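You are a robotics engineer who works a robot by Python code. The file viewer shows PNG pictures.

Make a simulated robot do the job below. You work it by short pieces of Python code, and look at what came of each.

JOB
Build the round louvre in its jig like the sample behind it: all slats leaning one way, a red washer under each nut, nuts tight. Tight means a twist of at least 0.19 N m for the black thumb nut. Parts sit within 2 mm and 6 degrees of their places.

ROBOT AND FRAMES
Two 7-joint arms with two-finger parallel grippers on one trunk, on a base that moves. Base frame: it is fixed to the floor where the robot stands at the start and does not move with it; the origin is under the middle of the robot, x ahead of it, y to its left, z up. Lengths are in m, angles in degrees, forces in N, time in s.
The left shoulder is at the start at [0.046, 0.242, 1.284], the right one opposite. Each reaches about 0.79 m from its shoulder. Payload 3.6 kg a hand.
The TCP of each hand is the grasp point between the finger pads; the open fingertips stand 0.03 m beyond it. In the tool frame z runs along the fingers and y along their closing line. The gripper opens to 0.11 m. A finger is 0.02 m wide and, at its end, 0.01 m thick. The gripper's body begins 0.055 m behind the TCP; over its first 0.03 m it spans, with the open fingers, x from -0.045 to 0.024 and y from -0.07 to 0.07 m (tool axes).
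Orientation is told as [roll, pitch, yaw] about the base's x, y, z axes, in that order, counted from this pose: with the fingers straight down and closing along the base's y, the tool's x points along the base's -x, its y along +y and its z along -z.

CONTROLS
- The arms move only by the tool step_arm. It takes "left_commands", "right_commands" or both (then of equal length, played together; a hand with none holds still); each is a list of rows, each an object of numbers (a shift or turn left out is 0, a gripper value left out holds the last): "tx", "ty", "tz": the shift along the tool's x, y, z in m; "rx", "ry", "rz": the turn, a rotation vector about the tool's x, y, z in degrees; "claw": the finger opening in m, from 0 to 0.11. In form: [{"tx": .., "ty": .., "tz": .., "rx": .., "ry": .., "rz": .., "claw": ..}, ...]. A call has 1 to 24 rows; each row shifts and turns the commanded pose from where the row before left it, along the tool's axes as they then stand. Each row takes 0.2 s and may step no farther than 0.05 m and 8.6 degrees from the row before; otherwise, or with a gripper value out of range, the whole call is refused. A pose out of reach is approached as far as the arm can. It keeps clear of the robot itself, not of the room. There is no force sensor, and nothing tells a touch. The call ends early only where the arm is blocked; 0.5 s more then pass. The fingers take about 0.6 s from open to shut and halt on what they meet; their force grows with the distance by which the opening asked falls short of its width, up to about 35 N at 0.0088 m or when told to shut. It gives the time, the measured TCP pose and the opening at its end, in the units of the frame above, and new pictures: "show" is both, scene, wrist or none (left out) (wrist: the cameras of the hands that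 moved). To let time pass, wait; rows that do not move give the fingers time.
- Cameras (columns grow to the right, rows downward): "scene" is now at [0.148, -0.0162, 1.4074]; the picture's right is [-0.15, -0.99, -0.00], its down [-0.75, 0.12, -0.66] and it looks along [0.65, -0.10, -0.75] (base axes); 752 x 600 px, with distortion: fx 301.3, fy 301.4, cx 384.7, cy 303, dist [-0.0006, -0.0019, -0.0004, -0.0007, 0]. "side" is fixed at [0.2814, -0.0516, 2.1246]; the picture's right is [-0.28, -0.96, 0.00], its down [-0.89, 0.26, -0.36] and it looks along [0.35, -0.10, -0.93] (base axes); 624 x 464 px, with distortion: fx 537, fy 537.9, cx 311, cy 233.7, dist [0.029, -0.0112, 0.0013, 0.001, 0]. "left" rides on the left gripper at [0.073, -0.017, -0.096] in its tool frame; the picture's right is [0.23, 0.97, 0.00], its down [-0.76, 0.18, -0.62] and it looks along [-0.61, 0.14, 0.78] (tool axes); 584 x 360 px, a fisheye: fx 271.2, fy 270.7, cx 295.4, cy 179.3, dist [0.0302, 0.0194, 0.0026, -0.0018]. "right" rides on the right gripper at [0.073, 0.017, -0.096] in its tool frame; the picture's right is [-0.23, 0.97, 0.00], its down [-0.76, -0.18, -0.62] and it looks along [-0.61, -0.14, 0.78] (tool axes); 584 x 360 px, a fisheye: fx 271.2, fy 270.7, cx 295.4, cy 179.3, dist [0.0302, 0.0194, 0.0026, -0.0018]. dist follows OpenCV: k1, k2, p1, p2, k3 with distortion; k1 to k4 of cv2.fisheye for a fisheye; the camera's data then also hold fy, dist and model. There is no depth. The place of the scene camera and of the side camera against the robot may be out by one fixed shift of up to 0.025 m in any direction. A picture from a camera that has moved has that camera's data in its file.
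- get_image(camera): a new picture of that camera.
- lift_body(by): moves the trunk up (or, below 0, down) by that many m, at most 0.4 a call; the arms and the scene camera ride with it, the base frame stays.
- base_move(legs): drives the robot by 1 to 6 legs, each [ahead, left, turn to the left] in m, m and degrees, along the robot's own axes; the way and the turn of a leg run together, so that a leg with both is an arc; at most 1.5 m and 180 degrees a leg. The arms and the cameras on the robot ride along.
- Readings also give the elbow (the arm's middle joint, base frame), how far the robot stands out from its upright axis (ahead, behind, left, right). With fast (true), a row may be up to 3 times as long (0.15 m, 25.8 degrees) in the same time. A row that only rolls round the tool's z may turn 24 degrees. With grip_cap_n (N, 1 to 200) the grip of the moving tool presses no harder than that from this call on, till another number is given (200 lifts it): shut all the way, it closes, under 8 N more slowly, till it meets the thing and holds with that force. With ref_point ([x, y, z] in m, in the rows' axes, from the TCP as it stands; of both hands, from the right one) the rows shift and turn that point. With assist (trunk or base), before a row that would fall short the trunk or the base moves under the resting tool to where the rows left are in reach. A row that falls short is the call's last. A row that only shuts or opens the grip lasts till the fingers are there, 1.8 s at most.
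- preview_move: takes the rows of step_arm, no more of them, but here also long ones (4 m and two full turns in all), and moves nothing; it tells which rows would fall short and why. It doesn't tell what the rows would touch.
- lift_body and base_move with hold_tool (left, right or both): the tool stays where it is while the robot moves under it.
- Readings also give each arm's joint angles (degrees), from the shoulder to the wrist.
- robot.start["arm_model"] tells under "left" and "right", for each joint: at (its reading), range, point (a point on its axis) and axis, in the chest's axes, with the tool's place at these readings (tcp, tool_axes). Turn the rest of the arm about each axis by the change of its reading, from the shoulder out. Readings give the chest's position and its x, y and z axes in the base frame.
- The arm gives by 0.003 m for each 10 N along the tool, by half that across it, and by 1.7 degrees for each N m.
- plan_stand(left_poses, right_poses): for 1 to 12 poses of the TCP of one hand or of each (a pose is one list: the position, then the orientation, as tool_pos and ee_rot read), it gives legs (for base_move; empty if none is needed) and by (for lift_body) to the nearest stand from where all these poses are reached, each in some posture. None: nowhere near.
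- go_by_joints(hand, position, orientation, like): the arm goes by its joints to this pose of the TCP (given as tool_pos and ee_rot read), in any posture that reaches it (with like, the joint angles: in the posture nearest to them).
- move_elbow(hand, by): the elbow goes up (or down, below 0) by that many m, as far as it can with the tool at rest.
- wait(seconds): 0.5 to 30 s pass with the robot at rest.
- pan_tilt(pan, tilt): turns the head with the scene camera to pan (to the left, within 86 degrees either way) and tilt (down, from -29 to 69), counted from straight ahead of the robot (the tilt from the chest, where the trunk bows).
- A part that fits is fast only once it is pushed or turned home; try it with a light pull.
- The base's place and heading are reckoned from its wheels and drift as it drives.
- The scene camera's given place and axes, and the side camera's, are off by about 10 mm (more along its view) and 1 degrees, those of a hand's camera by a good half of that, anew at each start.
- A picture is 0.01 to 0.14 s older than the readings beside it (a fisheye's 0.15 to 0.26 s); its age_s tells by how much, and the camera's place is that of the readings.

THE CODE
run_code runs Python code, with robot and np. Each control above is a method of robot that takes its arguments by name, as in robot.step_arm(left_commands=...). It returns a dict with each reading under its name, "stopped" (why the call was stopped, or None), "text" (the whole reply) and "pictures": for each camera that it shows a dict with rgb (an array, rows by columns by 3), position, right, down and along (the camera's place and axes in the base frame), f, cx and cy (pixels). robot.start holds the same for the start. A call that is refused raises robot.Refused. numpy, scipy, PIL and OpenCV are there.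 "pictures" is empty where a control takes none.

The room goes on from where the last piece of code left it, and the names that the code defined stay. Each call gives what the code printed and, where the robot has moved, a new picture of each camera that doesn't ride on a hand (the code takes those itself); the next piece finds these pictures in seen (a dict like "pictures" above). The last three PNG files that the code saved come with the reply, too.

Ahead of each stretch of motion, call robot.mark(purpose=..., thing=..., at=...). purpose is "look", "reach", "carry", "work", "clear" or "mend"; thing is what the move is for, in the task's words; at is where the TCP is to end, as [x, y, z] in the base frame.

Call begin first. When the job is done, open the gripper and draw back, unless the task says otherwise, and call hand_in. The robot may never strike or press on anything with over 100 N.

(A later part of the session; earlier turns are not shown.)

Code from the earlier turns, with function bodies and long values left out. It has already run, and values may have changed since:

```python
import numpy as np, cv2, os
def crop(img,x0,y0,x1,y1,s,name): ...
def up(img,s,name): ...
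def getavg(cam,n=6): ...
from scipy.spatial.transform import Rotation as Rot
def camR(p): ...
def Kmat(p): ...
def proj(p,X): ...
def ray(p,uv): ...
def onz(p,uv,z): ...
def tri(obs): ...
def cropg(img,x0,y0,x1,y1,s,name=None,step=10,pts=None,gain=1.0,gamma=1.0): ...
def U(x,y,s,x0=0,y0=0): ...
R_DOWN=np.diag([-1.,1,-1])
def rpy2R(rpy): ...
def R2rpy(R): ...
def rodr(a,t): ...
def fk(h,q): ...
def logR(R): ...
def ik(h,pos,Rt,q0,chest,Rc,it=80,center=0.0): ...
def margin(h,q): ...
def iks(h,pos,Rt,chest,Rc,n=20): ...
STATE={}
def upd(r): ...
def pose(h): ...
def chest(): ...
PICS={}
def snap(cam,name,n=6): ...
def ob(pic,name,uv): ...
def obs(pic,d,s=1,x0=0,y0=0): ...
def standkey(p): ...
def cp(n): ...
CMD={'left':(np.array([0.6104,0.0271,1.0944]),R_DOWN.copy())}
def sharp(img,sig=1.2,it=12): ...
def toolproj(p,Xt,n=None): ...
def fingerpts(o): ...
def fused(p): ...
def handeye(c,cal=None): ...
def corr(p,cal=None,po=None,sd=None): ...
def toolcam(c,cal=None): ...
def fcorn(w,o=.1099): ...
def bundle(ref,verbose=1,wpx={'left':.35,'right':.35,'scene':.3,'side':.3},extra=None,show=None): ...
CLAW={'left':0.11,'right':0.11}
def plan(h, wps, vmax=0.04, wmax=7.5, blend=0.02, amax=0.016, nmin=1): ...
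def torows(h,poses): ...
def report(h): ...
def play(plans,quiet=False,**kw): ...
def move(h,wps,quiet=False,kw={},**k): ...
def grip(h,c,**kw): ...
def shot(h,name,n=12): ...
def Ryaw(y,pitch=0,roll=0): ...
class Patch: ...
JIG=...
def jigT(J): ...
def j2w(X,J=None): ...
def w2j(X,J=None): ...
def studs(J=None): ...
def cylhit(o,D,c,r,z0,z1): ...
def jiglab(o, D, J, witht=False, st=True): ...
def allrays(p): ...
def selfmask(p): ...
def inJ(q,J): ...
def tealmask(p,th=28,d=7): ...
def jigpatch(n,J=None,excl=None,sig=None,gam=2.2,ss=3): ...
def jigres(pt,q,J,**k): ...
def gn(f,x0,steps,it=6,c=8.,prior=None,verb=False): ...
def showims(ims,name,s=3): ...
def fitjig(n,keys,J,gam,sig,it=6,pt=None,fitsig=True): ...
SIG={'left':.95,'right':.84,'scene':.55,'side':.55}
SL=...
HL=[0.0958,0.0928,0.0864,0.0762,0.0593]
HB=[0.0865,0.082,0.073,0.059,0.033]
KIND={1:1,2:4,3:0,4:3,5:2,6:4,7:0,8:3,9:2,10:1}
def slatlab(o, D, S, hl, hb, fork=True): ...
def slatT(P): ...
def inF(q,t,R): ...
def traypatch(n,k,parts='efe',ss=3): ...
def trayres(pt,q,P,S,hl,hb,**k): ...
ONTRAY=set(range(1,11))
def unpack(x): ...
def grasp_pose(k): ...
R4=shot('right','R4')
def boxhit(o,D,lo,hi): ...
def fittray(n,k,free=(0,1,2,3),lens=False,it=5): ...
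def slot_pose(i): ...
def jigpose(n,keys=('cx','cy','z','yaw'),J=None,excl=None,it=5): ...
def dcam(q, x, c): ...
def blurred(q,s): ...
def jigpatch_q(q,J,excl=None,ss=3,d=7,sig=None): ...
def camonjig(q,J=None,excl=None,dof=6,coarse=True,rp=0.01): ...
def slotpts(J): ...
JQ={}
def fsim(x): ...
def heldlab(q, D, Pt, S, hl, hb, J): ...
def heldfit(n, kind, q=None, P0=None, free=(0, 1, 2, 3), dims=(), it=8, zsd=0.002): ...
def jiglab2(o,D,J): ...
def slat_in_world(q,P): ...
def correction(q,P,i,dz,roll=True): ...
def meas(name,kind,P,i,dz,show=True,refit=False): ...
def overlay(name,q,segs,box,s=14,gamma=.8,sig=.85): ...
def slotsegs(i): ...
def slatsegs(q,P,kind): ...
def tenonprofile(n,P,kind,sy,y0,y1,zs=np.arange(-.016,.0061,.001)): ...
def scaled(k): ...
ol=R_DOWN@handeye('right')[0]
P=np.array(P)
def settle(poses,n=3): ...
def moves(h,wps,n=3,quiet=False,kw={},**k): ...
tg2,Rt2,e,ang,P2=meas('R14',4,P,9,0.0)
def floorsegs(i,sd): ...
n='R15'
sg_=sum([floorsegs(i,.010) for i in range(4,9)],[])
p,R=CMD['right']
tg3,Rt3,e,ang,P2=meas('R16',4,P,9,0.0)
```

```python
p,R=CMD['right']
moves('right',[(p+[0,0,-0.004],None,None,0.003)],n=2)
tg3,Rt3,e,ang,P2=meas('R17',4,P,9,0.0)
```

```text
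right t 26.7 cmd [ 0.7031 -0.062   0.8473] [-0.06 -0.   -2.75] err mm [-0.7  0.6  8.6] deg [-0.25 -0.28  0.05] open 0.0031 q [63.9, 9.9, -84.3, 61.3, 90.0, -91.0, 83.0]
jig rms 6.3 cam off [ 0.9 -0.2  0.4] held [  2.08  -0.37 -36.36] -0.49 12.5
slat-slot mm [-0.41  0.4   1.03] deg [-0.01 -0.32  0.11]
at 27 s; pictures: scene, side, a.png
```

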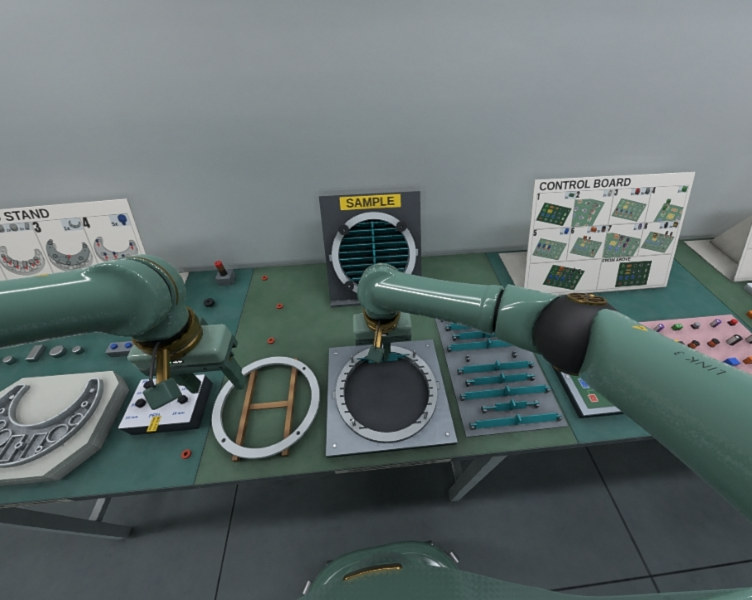

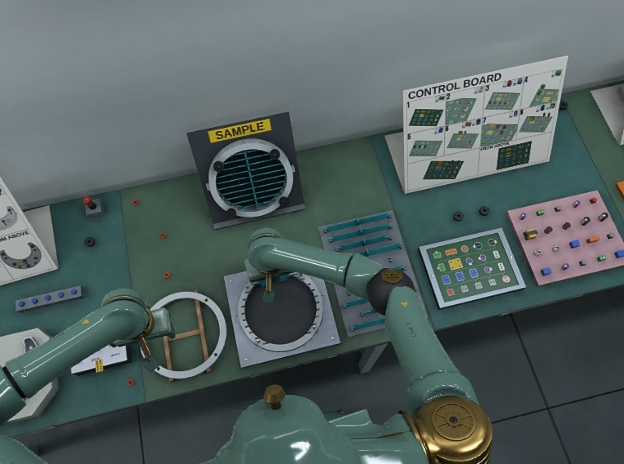

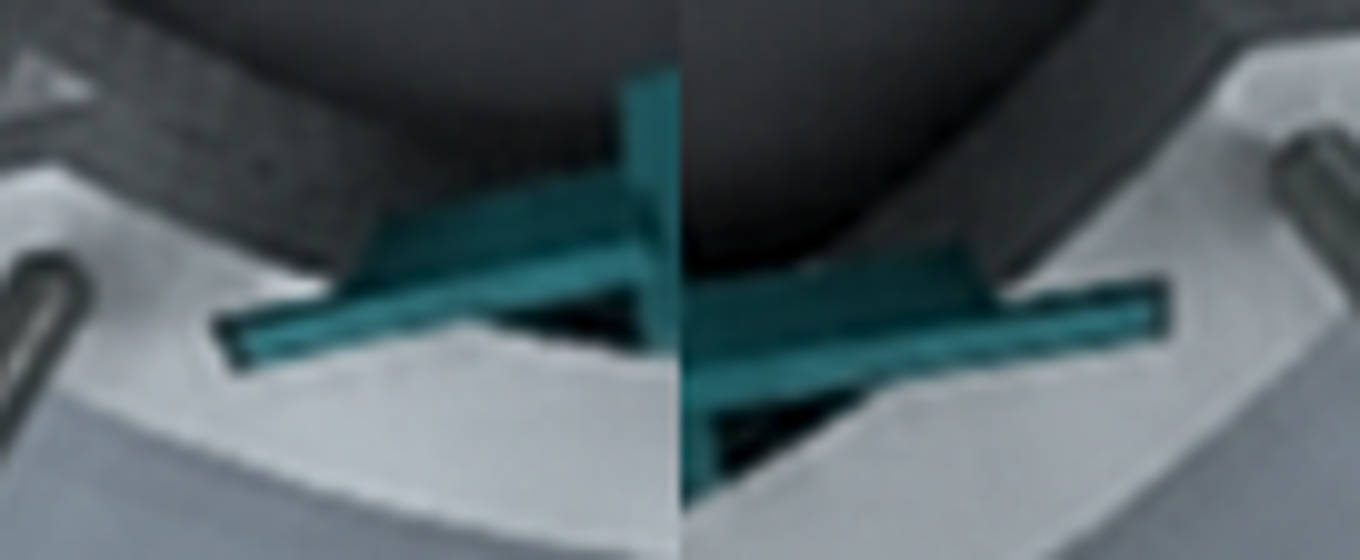

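```python
def seatfit(name,q,items,dims=(),it=8,show=True,z0=0.001,mask=None,J=None):
    # items: list of (slot index, kind); fits dx,dy,dz,yaw,roll of each seated slat in the jig frame, from its two ends
    J=J or JIG; H,W=q['rgb'].shape[:2]; o,R=inJ(q,J); A=allrays(q)@R.T; A[:,2]=np.minimum(A[:,2],-1e-3); t=-o[2]/A[:,2]; X=(o[0]+t*A[:,0]).reshape(H,W); Y=(o[1]+t*A[:,1]).reshape(H,W); sm=selfmask(q); out=[];ims=[]
    stl=cv2.dilate((jiglab(o,A,J)>=6).reshape(H,W).astype(np.uint8),np.ones((5,5),np.uint8))>0
    for i,kind in items:
        xi=(i-4.5)*J['pitch']; hl,hb=HL[kind],HB[kind]; m=(np.abs(X-xi)<.0065)&(np.abs(Y)<hl+.005)&(np.hypot(X,Y)>J['Ri']+.001)&~sm&~stl
        if mask is not None: m&=~mask
        if min((m&(Y>0)).sum(),(m&(Y<0)).sum())<25: print(i,'not seen at both ends'); continue
        pt=Patch(q,m,(Y>0)*2+(X>xi),18,SIG[q['cam']],2.2,5); D=(pt.D@R.T).astype(np.float32); bg=10+jiglab(o,D,J,st=False); tt=-o[2]/D[:,2]; Tj=np.where(bg==10,tt,np.inf)
        def f(x,**k):
            S=dict(SL,hl=hl); S.update(zip(dims,x[4:])); Rs=Rot.from_euler('z',x[3],degrees=True).as_matrix(); l,T=slatlab((o-[xi+x[0],x[1],x[2]])@Rs,D@Rs.astype(np.float32),S,S['hl'],hb,False)
            return pt.res(np.where((l>0)&(T<Tj),l,bg),**k)
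        x,sg,rms=gn(f,[0,0,z0,0]+[dict(SL,hl=hl)[d] for d in dims],[.00015,.00015,.00025,.1]+[.00015]*len(dims),it=it,c=15,prior=[.001,.001,.003,.5]+[.001]*len(dims))
        print(name,'slot',i,'dx,dy,dz mm',np.round(x[:3]*1000,2),'yaw',x[3].round(2),np.round(x[4:]*1000,2),'rms',rms.round(1)); out.append(x); ims.append(f(x,img=True))
    if show and ims: showims(ims,'a.png',2.3)
    return out
for n in['R15','R16','R17']: seatfit(n,JQ[n],[(9,4)],z0=.002)
seatfit('R17',JQ['R17'],[(9,4)],dims=('hl','tw'))
```

```text
R15 slot 9 dx,dy,dz mm [0.14 0.46 2.47] yaw 0.08 [] rms 6.7
R16 slot 9 dx,dy,dz mm [0.24 0.2  1.21] yaw 0.04 [] rms 7.7
R17 slot 9 dx,dy,dz mm [0.5  0.24 0.51] yaw 0.03 [] rms 6.9
R17 slot 9 dx,dy,dz mm [0.22 0.34 1.13] yaw 0.03 [59.03  2.62] rms 6.9
at 27 s; pictures: a.png
```

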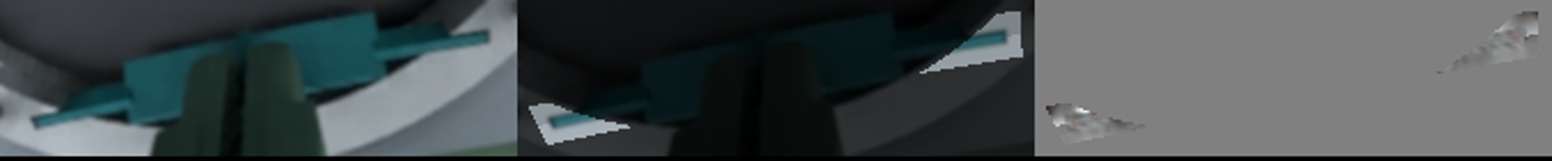

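```python
p,R=CMD['right']
moves('right',[(p+[0,0,-0.0035],None,None,0.003)],n=2)
tg3,Rt3,e,ang,P2=meas('R18',4,P,9,0.0)
seatfit('R18',JQ['R18'],[(9,4)],show=False)
```

```text
right t 27.6 cmd [ 0.7031 -0.062   0.8438] [-0.06 -0.   -2.75] err mm [-0.7  0.8 12. ] deg [-0.25 -0.28  0.15] open 0.0031 q [63.9, 9.7, -84.3, 61.0, 89.9, -91.0, 82.8]
jig rms 6.5 cam off [ 0.9 -0.1  0.3] held [  1.87  -0.26 -35.98] -0.53 12.6
slat-slot mm [-0.4   0.5   0.92] deg [-0.07 -0.34  0.13]
R18 slot 9 dx,dy,dz mm [0.7  0.35 0.18] yaw 0.03 [] rms 7.4
at 28 s; pictures: scene, side, a.png
```

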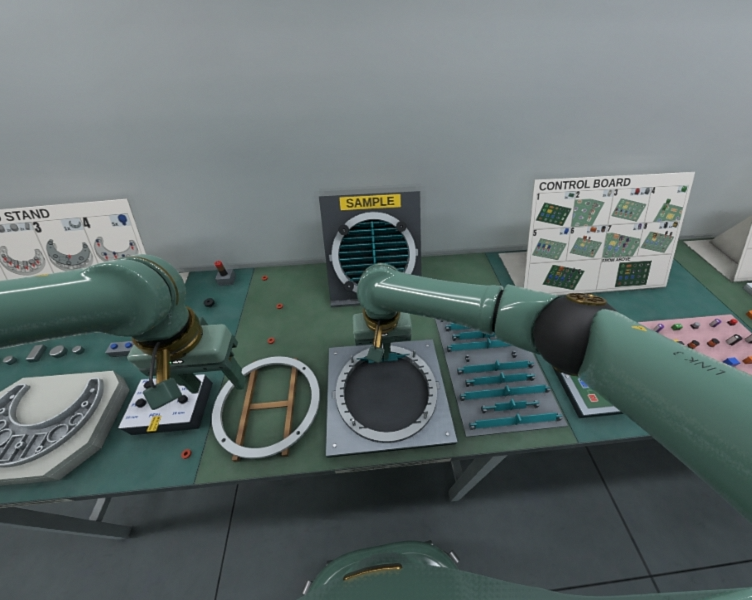

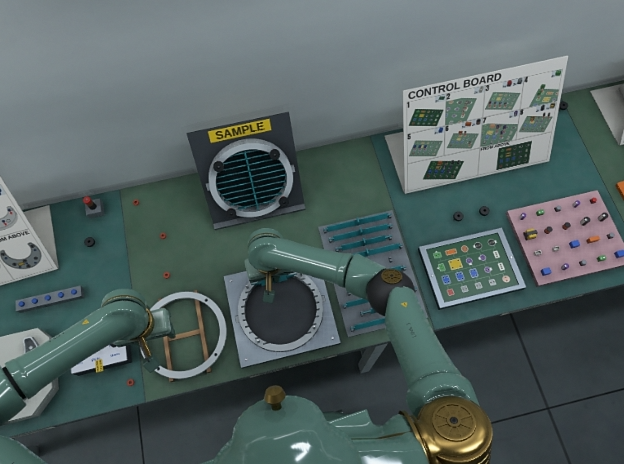

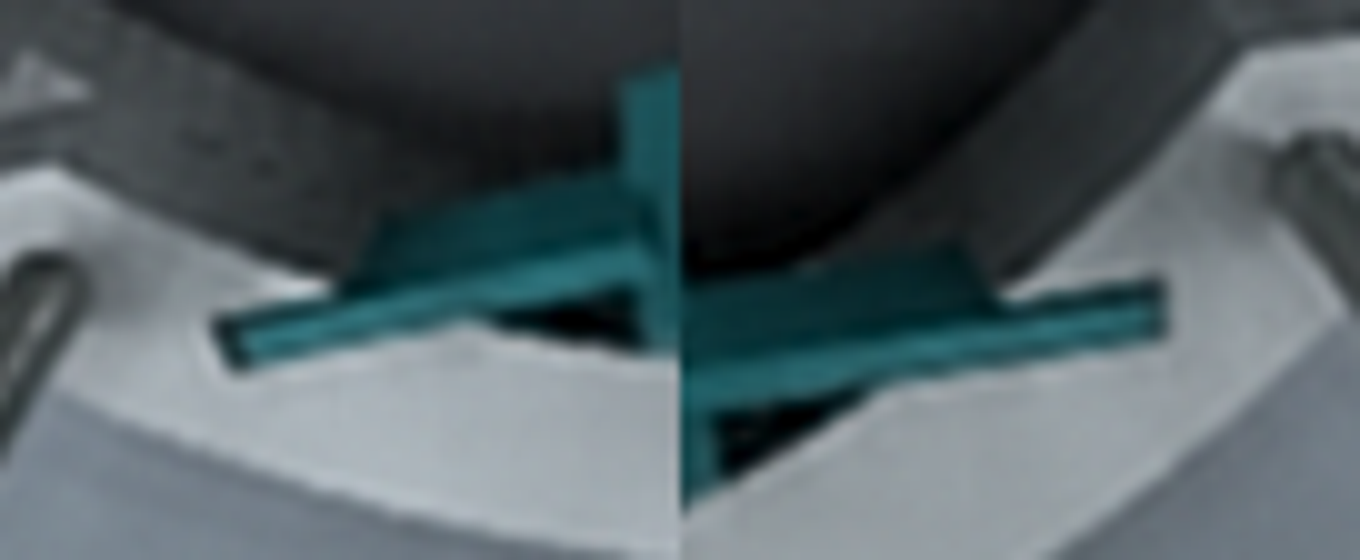

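```python
p,R=CMD['right']; zn=p[2]+0.012
moves('right',[([p[0],p[1],zn+0.002],None,None,0.006)],n=2)
tg3,Rt3,e,ang,P2=meas('R19',4,P,9,0.0)
seatfit('R19',JQ['R19'],[(9,4)],show=False)
```

```text
right t 28.7 cmd [ 0.7031 -0.062   0.8578] [-0.06 -0.   -2.75] err mm [-0.3 -0.   0.6] deg [-0.24 -0.08  0.05] open 0.0031 q [63.9, 10.2, -84.2, 61.9, 90.1, -91.4, 83.3]
jig rms 6.4 cam off [ 1.4  0.7 -1.3] held [  1.61  -0.21 -35.45] -0.46 12.4
slat-slot mm [-0.43  0.55  1.1 ] deg [-0.04 -0.02  0.11]
R19 slot 9 dx,dy,dz mm [0.09 0.86 1.16] yaw 0.05 [] rms 7.1
at 29 s; pictures: scene, side, a.png
```

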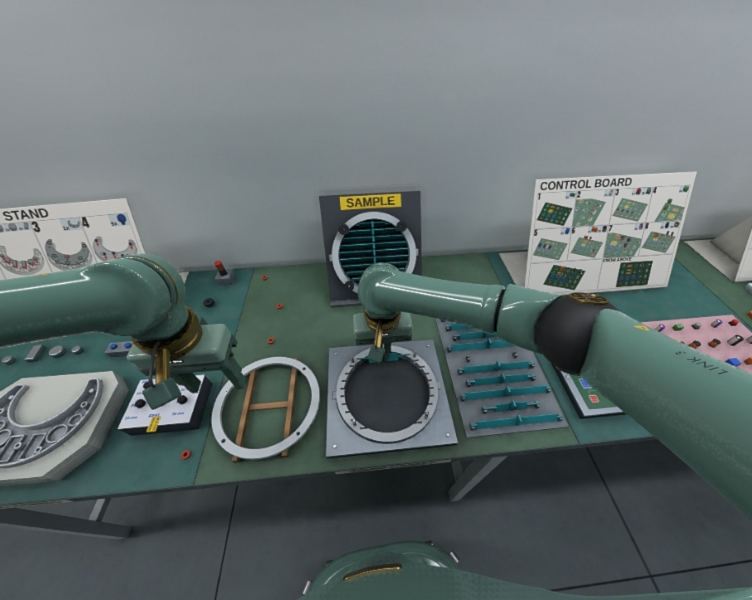

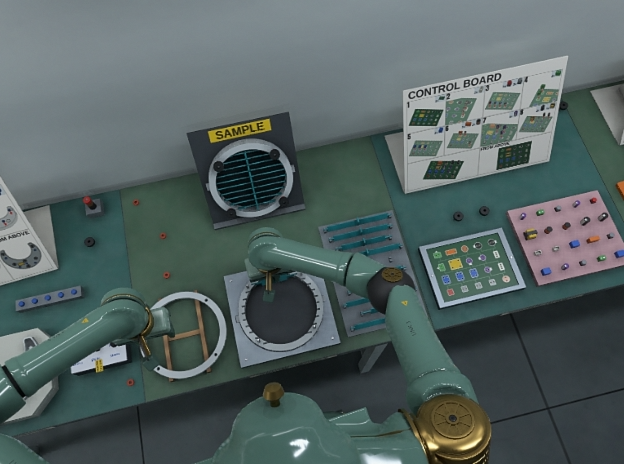

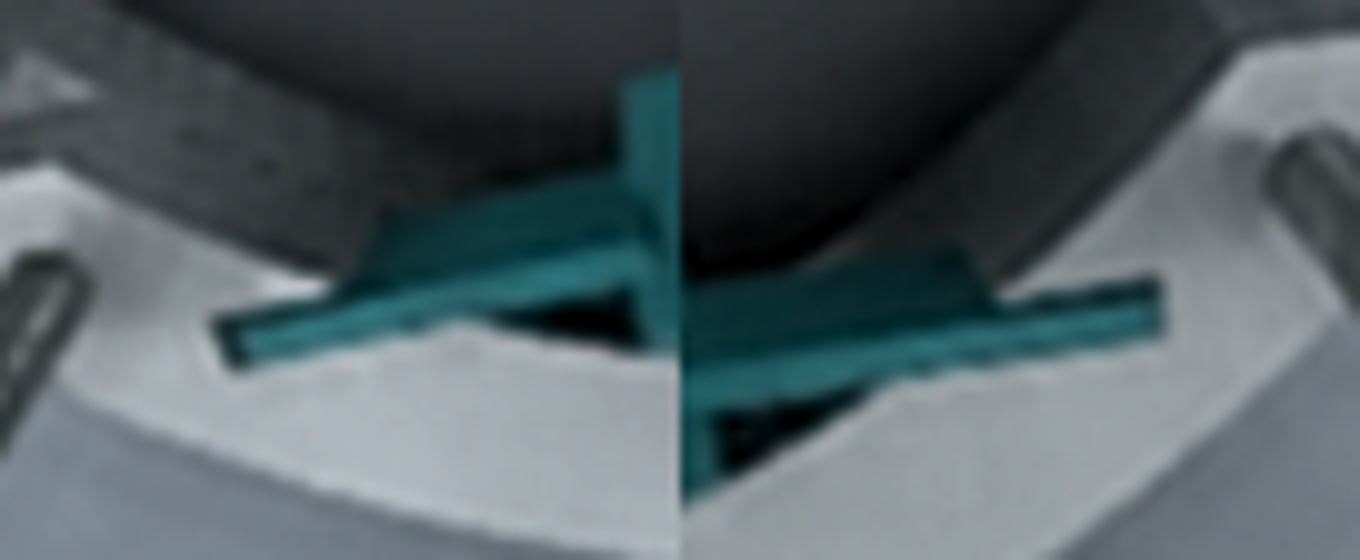

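```python
HL[:]=[0.0964,0.0934,0.0870,0.0766,0.0596]; JIG.update(hr=0.0165,y4=0.0604)
TR={k:[0.6747+(k-6)*0.03,-0.3110-(k-6)*0.00175,0.8160,-3.33] for k in range(1,11)}
SEATED={9:4}
_jiglab=jiglab
def jiglab(o,D,J,witht=False,st=True):
    lab=_jiglab(o,D,J,False,st)
    if SEATED:
        idx=np.nonzero(lab==1)[0]; t=-o[2]/D[idx,2]; x=o[0]+t*D[idx,0]; y=o[1]+t*D[idx,1]; i=np.clip(np.floor(x/J['pitch']+5),0,9).astype(int)
        hl=np.array([HL[SEATED[j]] if j in SEATED else 0 for j in range(10)])[i]; h=(np.abs(x-(i-4.5)*J['pitch'])<SL['tw']/2)&(np.abs(y)<hl); lab[idx[h]]=8
    return lab
def jigpatch_q(q,J,excl=None,ss=3,d=7,sig=None):
    H,W=q['rgb'].shape[:2]; o,R=inJ(q,J); D=allrays(q)@R.T; D[:,2]=np.minimum(D[:,2],-1e-3); lab=jiglab(o,D,J).reshape(H,W)
    t=-o[2]/D[:,2]; ang=np.arctan2(o[1]+t*D[:,1],o[0]+t*D[:,0]).reshape(H,W)
    m=cv2.dilate(((lab<=1)|(lab==8)).astype(np.uint8),np.ones((d,d),np.uint8))>0; m&=~(cv2.dilate(((lab==6)|(lab==7)).astype(np.uint8),np.ones((11,11),np.uint8))>0); m&=~selfmask(q)
    if excl is not None: m&=~excl
    return Patch(q,m,((ang+np.pi)/np.radians(12 if ss>1 else 30)).astype(int),9,sig or SIG[q['cam']],2.2,ss),m
def slatmask(q,kind=None,P=None):
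    # teal inside the ring's bore, and the held slat
    H,W=q['rgb'].shape[:2]; o,R=inJ(q,JIG); D=allrays(q)@R.T; D[:,2]=np.minimum(D[:,2],-1e-3); t=-o[2]/D[:,2]; r=np.hypot(o[0]+t*D[:,0],o[1]+t*D[:,1]).reshape(H,W)
    m=tealmask(q,d=1)&((r<JIG['Ri']-.0015)|(r>JIG['Ro']+.002))
    if kind is not None: m|=heldlab(q,allrays(q).astype(np.float32),P,SL,HL[kind]+.001,HB[kind]+.001,JIG).reshape(H,W)>0
    return cv2.dilate(m.astype(np.uint8),np.ones((7,7),np.uint8))>0
def heldfit(n,kind,q,P0,free=(0,1,2,3),dims=(),it=8,zsd=0.0004):
    H,W=q['rgb'].shape[:2]; hl,hb=HL[kind],HB[kind]; P0=np.array(P0,float); free=list(free)
    A=allrays(q).astype(np.float32); lab=heldlab(q,A,P0,SL,hl,hb,JIG).reshape(H,W)
    tc=toolcam('right'); Dl=A@(R_DOWN@camR(tc)).T; ol=R_DOWN@tc['position']; yy=(ol[1]+(P0[2]-.003-ol[2])/np.minimum(Dl[:,2],-1e-3)*Dl[:,1]).reshape(H,W)
    m=(cv2.dilate((lab>0).astype(np.uint8),np.ones((11,11),np.uint8))>0)&~selfmask(q)&(np.abs(yy)>min(hb-.008,hl-.02))
    xx=(ol[0]+(P0[2]-.003-ol[2])/np.minimum(Dl[:,2],-1e-3)*Dl[:,0]).reshape(H,W)
    pt=Patch(q,m,(yy>0)*2+(xx>P0[0]-.001),29,SIG['right'],2.2,3); o,R=inJ(q,JIG); Dj=pt.D@R.T; Dj[:,2]=np.minimum(Dj[:,2],-1e-3); bg=10+jiglab(o,Dj,JIG); Tj=np.where((bg==10)|(bg==18),-o[2]/Dj[:,2],np.inf); Tj[(bg==16)|(bg==17)]=0
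    for j in sorted(SEATED)[:2]:
        l,T=slatlab(o-[(j-4.5)*JIG['pitch'],0,0.0002],Dj.astype(np.float32),SL,HL[SEATED[j]],HB[SEATED[j]],False); h=(l>0)&(T<Tj); bg=np.where(h,19+l,bg); Tj=np.where(h,T,Tj)
    def un(x):
        P=P0.copy(); P[free]=x[:len(free)]; S=dict(SL,hl=hl,hb=hb); S.update(zip(dims,x[len(free):])); return P,S
    def f(x,**k):
        P,S=un(x); l=heldlab(q,pt.D,P,S,S['hl'],S['hb'],JIG); return pt.res(np.where(l>0,l,bg),**k)
    st=np.r_[np.array([.0002,.0002,.0002,.12,.2,1])[free],[1 if d=='al' else .0003 for d in dims]]
    pr=np.r_[np.array([.005,.002,zsd,1,1,5])[free],[10 if d=='al' else .005 for d in dims]]
    x,sg,rms=gn(f,np.r_[P0[free],[dict(SL,hl=hl,hb=hb)[d] for d in dims]],st,it=it,c=20,prior=pr); P,S=un(x)
    return P,S,sg,rms,f(x,img=True)
def ends_png(name,q,P,kind,fn='a.png'):
    s,Rs,_,_=slat_in_world(q,P); sh=sharp(PICS[name]['rgb'],.85); ims=[]
    for sy in(-1,1):
        u=proj(q,s+Rs@[0,sy*(HL[kind]-.006),-.005])[0].astype(int); ims.append(sh[u[1]-28:u[1]+28,u[0]-34:u[0]+34])
    up(np.concatenate(ims,1),8,fn)
def locate(name,kind,P):
    p=shot('right',name); q0_=cp(name); q,rms,m,pt=camonjig(q0_,excl=slatmask(q0_,kind,P),rp=.002); JQ[name]=q
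    print(name,'jig rms',round(rms,1),'cam off',np.round((q['position']-q0_['position'])*1000,1),np.degrees(logR(camR(q)@camR(q0_).T)).round(2)); return q
RJ=Ryaw(-2.85,0,-0.06)
def fetch(k,i):
    kind=KIND[k]; t,R=slatT(TR[k]); g=t+R@[-0.0032,0,0.0353]; Rg=Ryaw(-3.2); p=CMD['right'][0]; nm=['longest','second-longest','middle','second-shortest','shortest'][kind]+' slat'
    robot.mark(purpose='clear',thing='seated slat',at=(p+[0,0,.02]).tolist())
    play({'right':[(p,CMD['right'][1],0.012),(p,CMD['right'][1],0.018)]},True)
    robot.mark(purpose='reach',thing=nm,at=g.tolist())
    moves('right',[(p+[0,0,.014],None,0.02,0.02),(p+[0,-.01,0.036],None,0.02),(g+[0,0.01,0.04],Rg,0.02),(g+[0,0,0.016],Rg,0.02,0.03),(g,Rg,0.018,0.012)],n=1,blend=0.015)
    r=grip('right',0.0); shot('right','G%d'%k); zg=PICS['G%d'%k]['fz'][0][2] if 'fz' in PICS['G%d'%k] else fused(PICS['G%d'%k])[0][2]
    assert 0.002<STATE['right_opening']<0.0045
    ONTRAY.discard(k)
    P=np.array([0.0027,-0.0002,-0.0353-0.5*(zg-0.8513),-0.4,0.3,0]); s=slot_pose(i); tg=s+[-0.0031,0.0005,-P[2]+0.0135]
    robot.mark(purpose='carry',thing=nm,at=(tg-[0,0,.0135]).tolist())
    moves('right',[(g+[0,0,0.014],None,None,0.012),(g+[0,0,0.052],None,None,0.03),([tg[0],tg[1],0.905],RJ),(tg+[0,0,.012],RJ,None,0.025),(tg,RJ,None,0.012)],n=3,blend=0.014)
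    return kind,P
def aim(name,kind,P,i,dims=()):
    q=locate(name,kind,P)
    P2,S,sg,rms,im=heldfit(name,kind,q,P,free=(0,1,3),dims=('hb','hl'),it=12); print('held',np.round(P2[:3]*1000,2),P2[3].round(2),'hl',round(S['hl']*1000,2),'nominal',HL[kind]*1000,'hb',round(S['hb']*1000,1),'rms',round(rms,1))
    showims([im],'b.png',1.6); ends_png(name,q,P2,kind); HB[kind]=S['hb']
    # share the length's mismatch between height and size
    kk=1+0.5*(HL[kind]/S['hl']-1); P2[:3]=ol+(P2[:3]-ol)*kk
    tg,Rt,e,ang=correction(q,P2,i,0.0,roll=False); return P2,tg,Rt,e,ang
kind,P=fetch(8,8)
P,tg,Rt,e,ang=aim('A8',kind,P,8)
```

```text
right t 33.1 cmd [ 0.7315 -0.3143  0.8513] [ 0.   0.  -3.2] err mm [-0.8 -0.2  0.2] deg [-0.3   0.02 -0.3 ] open 0.0178 q [61.2, 36.2, -76.6, 61.0, 94.2, -85.0, 53.1]
right t 33.7 cmd [ 0.7315 -0.3143  0.8513] [ 0.   0.  -3.2] err mm [0.5 0.7 0.5] deg [ 0.19 -0.11 -0.1 ] open 0.0027 q [61.1, 36.1, -76.3, 60.7, 94.4, -84.7, 52.5]
right t 37.0 cmd [ 0.6853 -0.0609  0.8701] [-0.06  0.   -2.85] err mm [ 0.8 -0.9  0.1] deg [ 0.05 -0.2   0.05] open 0.0027 q [64.6, 13.4, -85.5, 70.1, 91.3, -93.2, 89.1]
A8 jig rms 5.3 cam off [ 0.5  1.1 -0.2] [ 0.07  0.13 -0.23]
held [  3.08  -0.66 -35.55] 0.23 hl 77.04 nominal 76.6 hb 60.2 rms 10.4
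slat-slot mm [ 0.89  0.04 13.57] deg [ 0.37 -0.06  0.47]
at 37 s; pictures: scene, side, b.png, a.png
```

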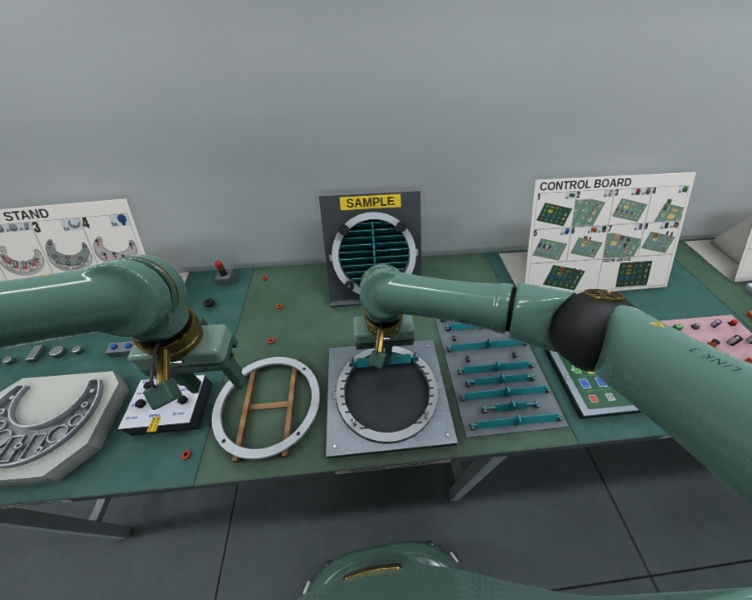

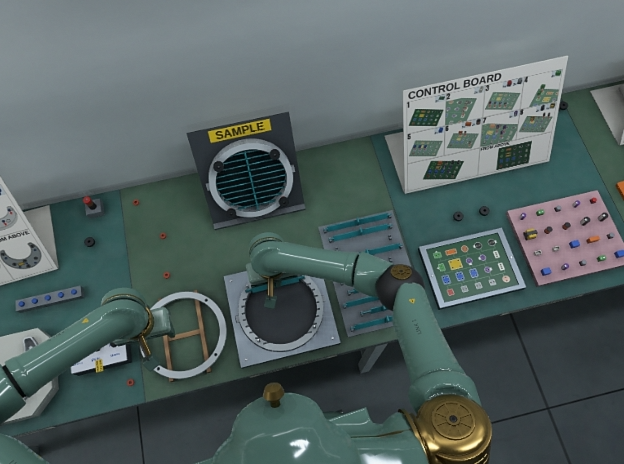

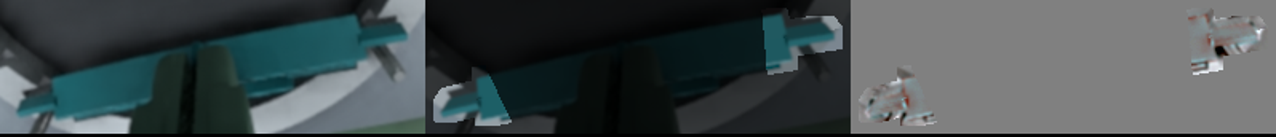

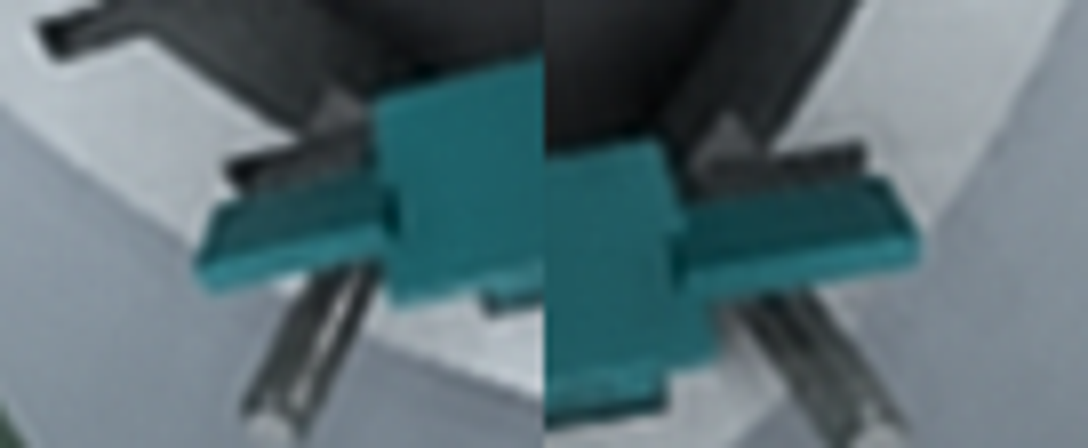

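```python
def enderr(e,ang,kind):
    d=np.radians(ang[2])*HL[kind]; return np.array([e[0]-d,e[0]+d])*1000
def insert(i,kind,P,tg,Rt,tag=''):
    for tr in range(3):
        moves('right',[(tg+[0,0,0.0113],Rt,None,0.004)],n=2,quiet=True)
        q=locate('B%d%s%d'%(i,tag,tr),kind,P); tg,Rt,e,ang=correction(q,P,i,0.0,roll=False); ee=enderr(e,ang,kind); print('ends',ee.round(2))
        if np.abs(ee).max()<1.0 and abs(e[1])<.0012: break
    else: raise RuntimeError('not aligned')
    p,R=CMD['right']; g=0.75; tg[:2]=p[:2]+(tg[:2]-p[:2])*g; Rt=Rot.from_rotvec(logR(Rt@R.T)*g).as_matrix()@R
    moves('right',[(tg+[0,0,0.0106],Rt,None,0.0012),(tg+[0,0,0.006],Rt,None,0.002)],blend=0.0003,n=2,quiet=True)
    n='I%d%s'%(i,tag); q=locate(n,kind,P); tg2,_,e,ang=correction(q,P,i,0.0,roll=False); print('ends',enderr(e,ang,kind).round(2)); ends_png(n,q,P,kind)
    return tg2,e
def home(i,kind,P,tg2):
    robot.mark(purpose='work',thing='slat in its slots',at=tg2.tolist())
    moves('right',[(tg2+[0,0,-0.0115],None,None,0.005)],n=2)
    q=locate('H%d'%i,kind,P); _,_,e1,_=correction(q,P,i,0.0,roll=False)
    moves('right',[(tg2+[0,0,0.0028],None,None,0.008)],n=2)
    q=locate('U%d'%i,kind,P); _,_,e2,_=correction(q,P,i,0.0,roll=False); ends_png('U%d'%i,q,P,kind); seatfit('U%d'%i,q,[(i,kind)],show=False)
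    SEATED[i]=kind; return e1,e2
tg2,e=insert(8,kind,P,tg,Rt)
if e[2]<0.008: home(8,kind,P,tg2)
```

```text
B80 jig rms 5.4 cam off [0.6 1.8 0.5] [-0.01  0.09 -0.15]
slat-slot mm [ 0.01  0.37 11.17] deg [ 0.32 -0.07 -0.03]
ends [ 0.04 -0.02]
I8 jig rms 5.3 cam off [ 0.7  1.7 -0.1] [-0.2  -0.01 -0.21]
slat-slot mm [ 0.36 -0.    5.88] deg [ 0.13 -0.13 -0.  ]
ends [0.36 0.35]
right t 40.3 cmd [ 0.684  -0.0611  0.8453] [-0.06  0.   -3.3 ] err mm [-0.2  0.3 11.4] deg [ 0.13 -0.51  0.1 ] open 0.0027 q [63.1, 12.4, -85.5, 67.7, 89.1, -91.0, 87.6]
H8 jig rms 6.4 cam off [ 0.8  1.5 -0.3] [-0.06 -0.05 -0.25]
slat-slot mm [0.   0.47 0.31] deg [ 0.41 -0.57  0.04]
right t 41.5 cmd [ 0.684  -0.0611  0.8596] [-0.06  0.   -3.3 ] err mm [ 0.   0.4 -1.1] deg [ 0.24 -0.31 -0.1 ] open 0.0027 q [63.3, 13.0, -85.4, 69.0, 89.5, -91.6, 88.5]
U8 jig rms 6.4 cam off [ 1.7  0.8 -1.5] [-0.06  0.28 -0.04]
slat-slot mm [-0.02  0.34  0.64] deg [ 0.4  -0.04  0.12]
U8 slot 8 dx,dy,dz mm [-0.15  0.28  1.62] yaw 0.02 [] rms 10.2
at 42 s; pictures: scene, side, a.png
```

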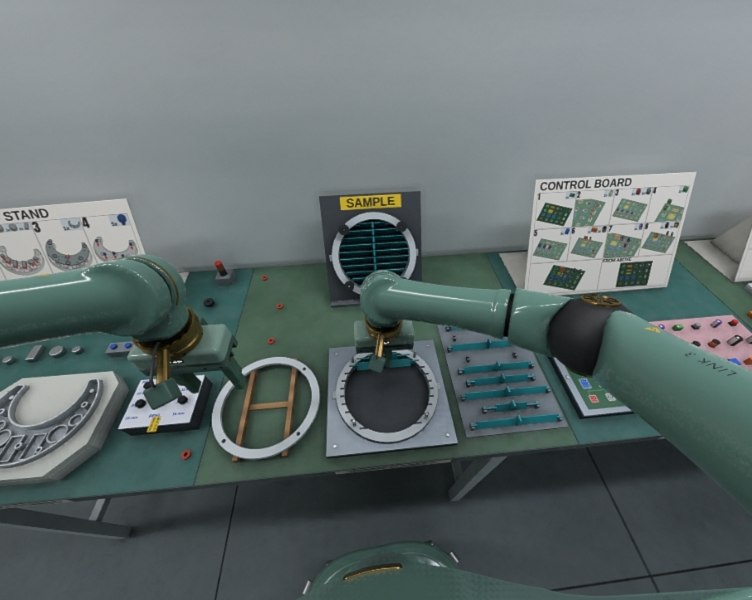

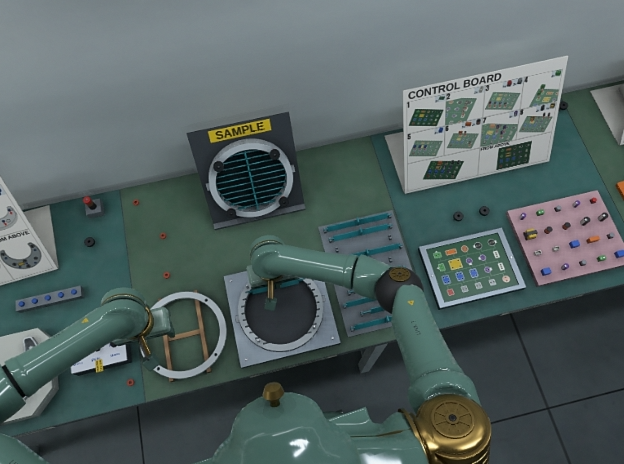

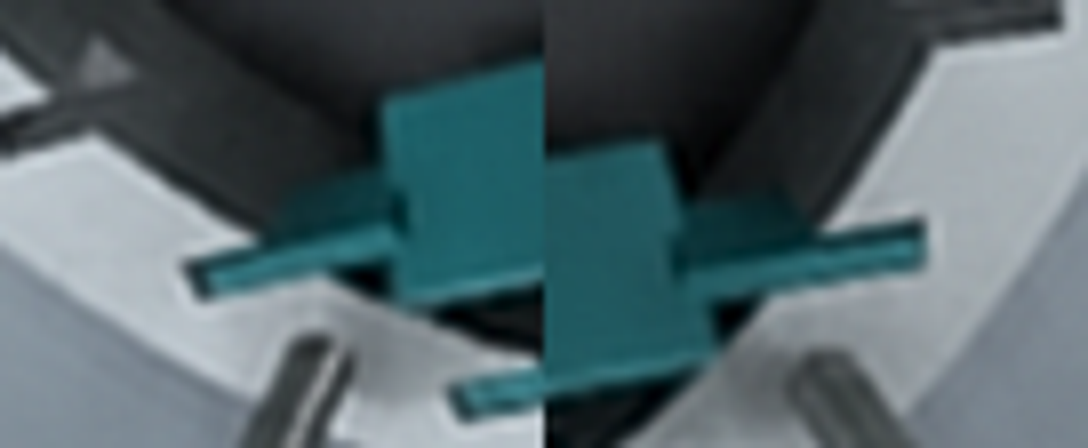

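```python
RJ=Ryaw(-3.1,0,-0.1)
def doslat(k,i):
    global kind,P,tg,Rt,tg2
    kind,P=fetch(k,i)
    P,tg,Rt,e,ang=aim('A%d'%i,kind,P,i)
    assert np.abs(e[:2]).max()<.003 and abs(ang[2])<1.5 and abs(e[2]-.0135)<.002
    tg2,e=insert(i,kind,P,tg,Rt)
    if e[2]<0.008: return home(i,kind,P,tg2)
    print('NOT IN')
doslat(9,7)
```

```text
right t 45.4 cmd [ 0.7615 -0.3161  0.8513] [ 0.   0.  -3.2] err mm [ 0.4 -0.2  0.8] deg [-0.21 -0.09  0.1 ] open 0.0181 q [63.0, 28.9, -73.7, 46.3, 94.3, -85.0, 44.6]
right t 46.0 cmd [ 0.7615 -0.3161  0.8513] [ 0.   0.  -3.2] err mm [ 0.4 -0.2  0.5] deg [-0.21 -0.19  0.1 ] open 0.0028 q [62.9, 29.0, -73.8, 46.6, 94.1, -84.8, 44.6]
right t 49.3 cmd [ 0.6683 -0.0599  0.8703] [-0.1  0.  -3.1] err mm [-1.7 -0.1  0. ] deg [-0.01 -0.1   0.  ] open 0.0028 q [63.0, 15.0, -85.1, 75.1, 90.0, -95.0, 93.3]
A7 jig rms 5.8 cam off [ 1.5  0.5 -0.2] [ 0.12 -0.09 -0.19]
held [  2.41  -0.35 -35.73] -0.42 hl 87.51 nominal 87.0 hb 74.8 rms 6.7
slat-slot mm [ 0.03  0.18 13.44] deg [ 0.34 -0.21 -0.37]
B70 jig rms 6.3 cam off [ 1.4  0.7 -0.9] [ 0.02 -0.02 -0.17]
slat-slot mm [ 0.38  0.39 11.44] deg [ 0.25 -0.14  0.02]
ends [0.35 0.4 ]
I7 jig rms 5.8 cam off [0.3 0.8 0.4] [-0.02 -0.02 -0.17]
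slat-slot mm [ 0.09 -0.06  6.16] deg [ 0.22 -0.14  0.04]
ends [0.03 0.16]
right t 52.6 cmd [ 0.6679 -0.0603  0.8451] [-0.1   0.   -2.74] err mm [ 0.6 -0.1 11.1] deg [-0.02 -0.4   0.04] open 0.0028 q [61.7, 13.9, -85.0, 72.3, 88.0, -93.0, 90.6]
H7 jig rms 5.6 cam off [0.4 0.1 0.7] [ 0.03 -0.05 -0.22]
slat-slot mm [0.01 0.47 0.27] deg [ 0.22 -0.46  0.07]
right t 53.7 cmd [ 0.6679 -0.0603  0.8594] [-0.1   0.   -2.74] err mm [ 1.3  0.9 -1.6] deg [-0.11 -0.2   0.14] open 0.0028 q [62.8, 14.4, -86.5, 73.4, 89.0, -92.5, 91.5]
U7 jig rms 5.7 cam off [ 1.   0.4 -1.5] [ 0.01  0.31 -0.19]
slat-slot mm [0.03 0.66 0.51] deg [0.12 0.09 0.08]
U7 slot 7 dx,dy,dz mm [0.39 0.65 0.08] yaw 0.14 [] rms 2.8
at 54 s; pictures: scene, side, b.png, a.png
```

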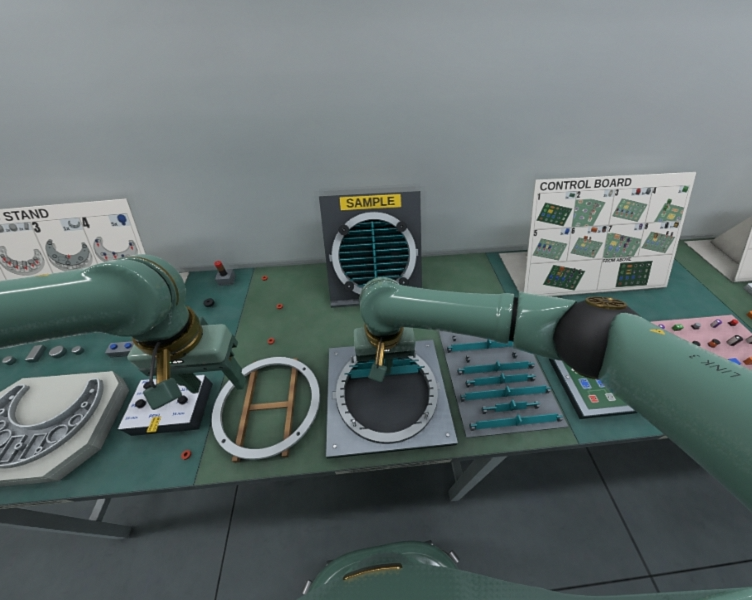

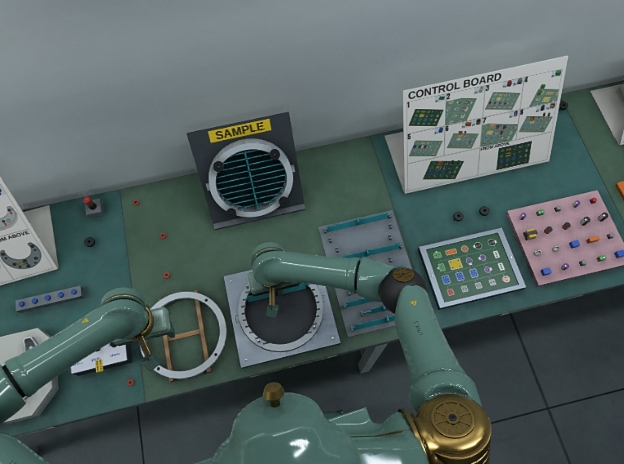

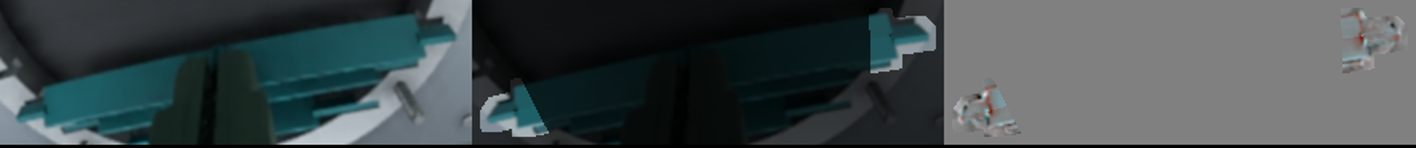

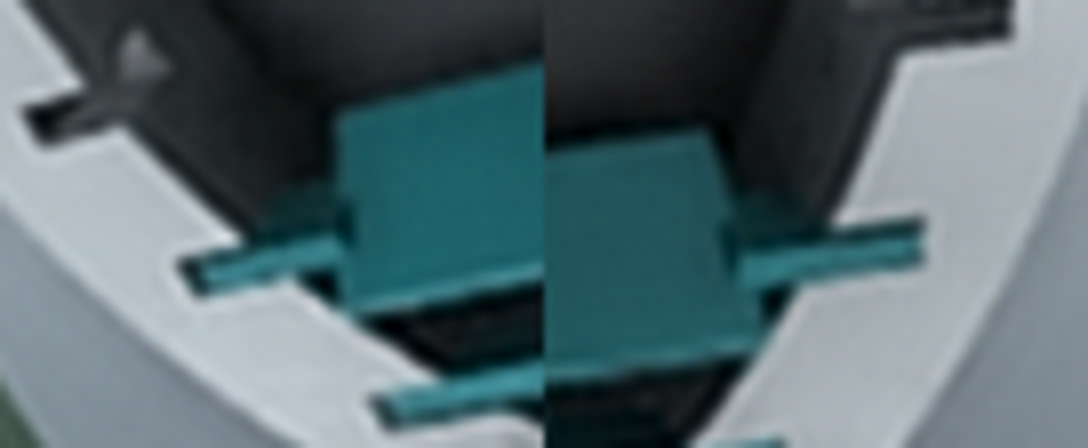

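```python
def prev(h,poses):
    r=robot.preview_move(**{h+'_commands':torows(h,[(np.array(p,float),R,CLAW[h]) for p,R in poses])}); print(r['text']); return r
r=prev('right',[([0.7915,-0.3178,0.89],Ryaw(-3.2)),([0.7915,-0.3178,0.8513],Ryaw(-3.2))])
print(r.keys())
print(ik('right',[0.7915,-0.3178,0.8513],Ryaw(-3.2),STATE['right_joint angles'],*chest()))
```

```text
every row is in reach
dict_keys(['stopped', 'text', 'every row is in reach', 'pictures'])
(array([ 68.7567,  12.3998, -73.2977,  11.1314,  97.1795, -80.0313,  24.0873]), np.float64(0.5205287718698707))
at 54 s; pictures: scene, side
```

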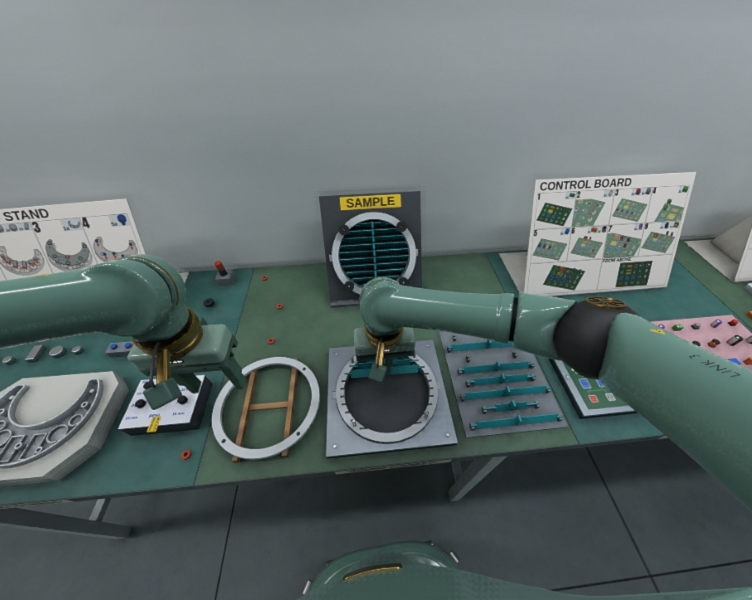

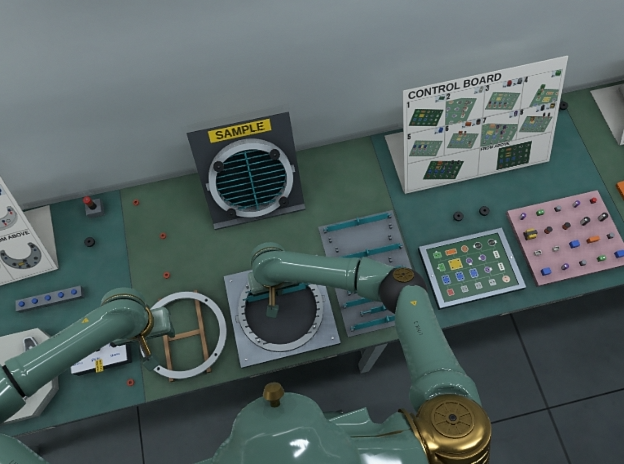

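```python
def release(up_=None):
    p=CMD['right'][0]; robot.mark(purpose='clear',thing='seated slat',at=(p+[0,0,.02]).tolist())
    play({'right':[(p,CMD['right'][1],0.012),(p,CMD['right'][1],0.018)]},True)
def fetch(k,i,rel=True):
    kind=KIND[k]; t,R=slatT(TR[k]); g=t+R@[-0.0032,0,0.0353]; Rg=Ryaw(-3.2); p=CMD['right'][0]; nm=['longest','second-longest','middle','second-shortest','shortest'][kind]+' slat'
    if rel: release()
    robot.mark(purpose='reach',thing=nm,at=g.tolist())
    moves('right',([(p+[0,0,.014],None,0.02,0.02),(p+[0,-.01,0.036],None,0.02)] if rel else [])+[(g+[0,0.01,0.04],Rg,0.02),(g+[0,0,0.016],Rg,0.02,0.03),(g,Rg,0.018,0.012)],n=1,blend=0.015)
    assert np.abs(pose('right')[0]-g).max()<0.003
    r=grip('right',0.0); shot('right','G%d'%k); zg=fused(PICS['G%d'%k])[0][2]
    assert 0.002<STATE['right_opening']<0.0045
    ONTRAY.discard(k)
    P=np.array([0.0027,-0.0002,-0.0353-0.5*(zg-0.8513),-0.3,0.2,0]); s=slot_pose(i); tg=s+[-0.0031,0.0005,-P[2]+0.0135]
    robot.mark(purpose='carry',thing=nm,at=(tg-[0,0,.0135]).tolist())
    moves('right',[(g+[0,0,0.014],None,None,0.012),(g+[0,0,0.052],None,None,0.03),([tg[0],tg[1],0.905],RJ),(tg+[0,0,.012],RJ,None,0.025),(tg,RJ,None,0.012)],n=3,blend=0.014)
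    return kind,P
def doslat(k,i,rel=True):
    global kind,P,tg,Rt,tg2
    kind,P=fetch(k,i,rel)
    P,tg,Rt,e,ang=aim('A%d'%i,kind,P,i)
    assert np.abs(e[:2]).max()<.003 and abs(ang[2])<1.5 and abs(e[2]-.0135)<.002
    tg2,e=insert(i,kind,P,tg,Rt)
    if e[2]<0.008: return home(i,kind,P,tg2)
    print('NOT IN')
release(); p=CMD['right'][0]
robot.mark(purpose='reach',thing='second-longest slat',at=[0.7915,-0.3178,0.8513])
move('right',[(p+[0,0,.014],None,0.02,0.02),(p+[0,-.01,0.04],None,0.02),([0.72,-0.18,0.90],None,0.02)])
r=upd(robot.lift_body(by=-0.05,hold_tool='both')); print(r['text']); report('right'); report('left')
```

```text
right t 56.8 cmd [ 0.72 -0.18  0.9 ] [-0.1   0.   -2.74] err mm [ 0.  -1.9 -0.9] deg [ 0.2  -0.01  0.14] open 0.0196 q [66.4, 27.8, -80.6, 73.1, 96.2, -94.9, 76.5]
t: 58.3
left_tool_pos: [0.6093, 0.221, 0.9909]
left_ee_rot: [0.1, 0.0, -3.4]
left_opening: 0.06
left_joint angles: [98.8, 51.7, -103.8, 118.9, 114.0, -94.5, 92.3]
left_elbow: [0.4752, 0.4689, 1.2404]
right_tool_pos: [0.7205, -0.1797, 0.9005]
right_ee_rot: [0.0, -0.1, -2.6]
right_opening: 0.0196
right_joint angles: [72.7, 31.9, -80.6, 82.8, 102.3, -101.6, 84.4]
right_elbow: [0.5163, -0.38, 1.1271]
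trunk travel left (down, up): [-0.349, 0.414]
robot x, y, heading: [0.2042, -0.0006, 0.1]
stands out: [0.575, 0.299, 0.537, 0.453]
chest position: [0.2377, 0.0008, 1.2367]
chest axes: [[0.9943, -0.0006, -0.1063], [0.0006, 1.0, -0.0001], [0.1063, 0.0, 0.9943]]
head pan, tilt: [-8.8, 48.9]
right t 58.3 cmd [ 0.72 -0.18  0.9 ] [-0.1   0.   -2.74] err mm [0.5 0.3 0.5] deg [ 0.1  -0.1   0.14] open 0.0196 q [72.7, 31.9, -80.6, 82.8, 102.3, -101.6, 84.4]
left t 58.3 cmd [0.61 0.22 0.99] [ 0.   0.  -3.4] err mm [-0.7  1.   0.9] deg [ 0.1  -0.01 -0.  ] open 0.06 q [98.8, 51.7, -103.8, 118.9, 114.0, -94.5, 92.3]
at 58 s; pictures: scene, side
```

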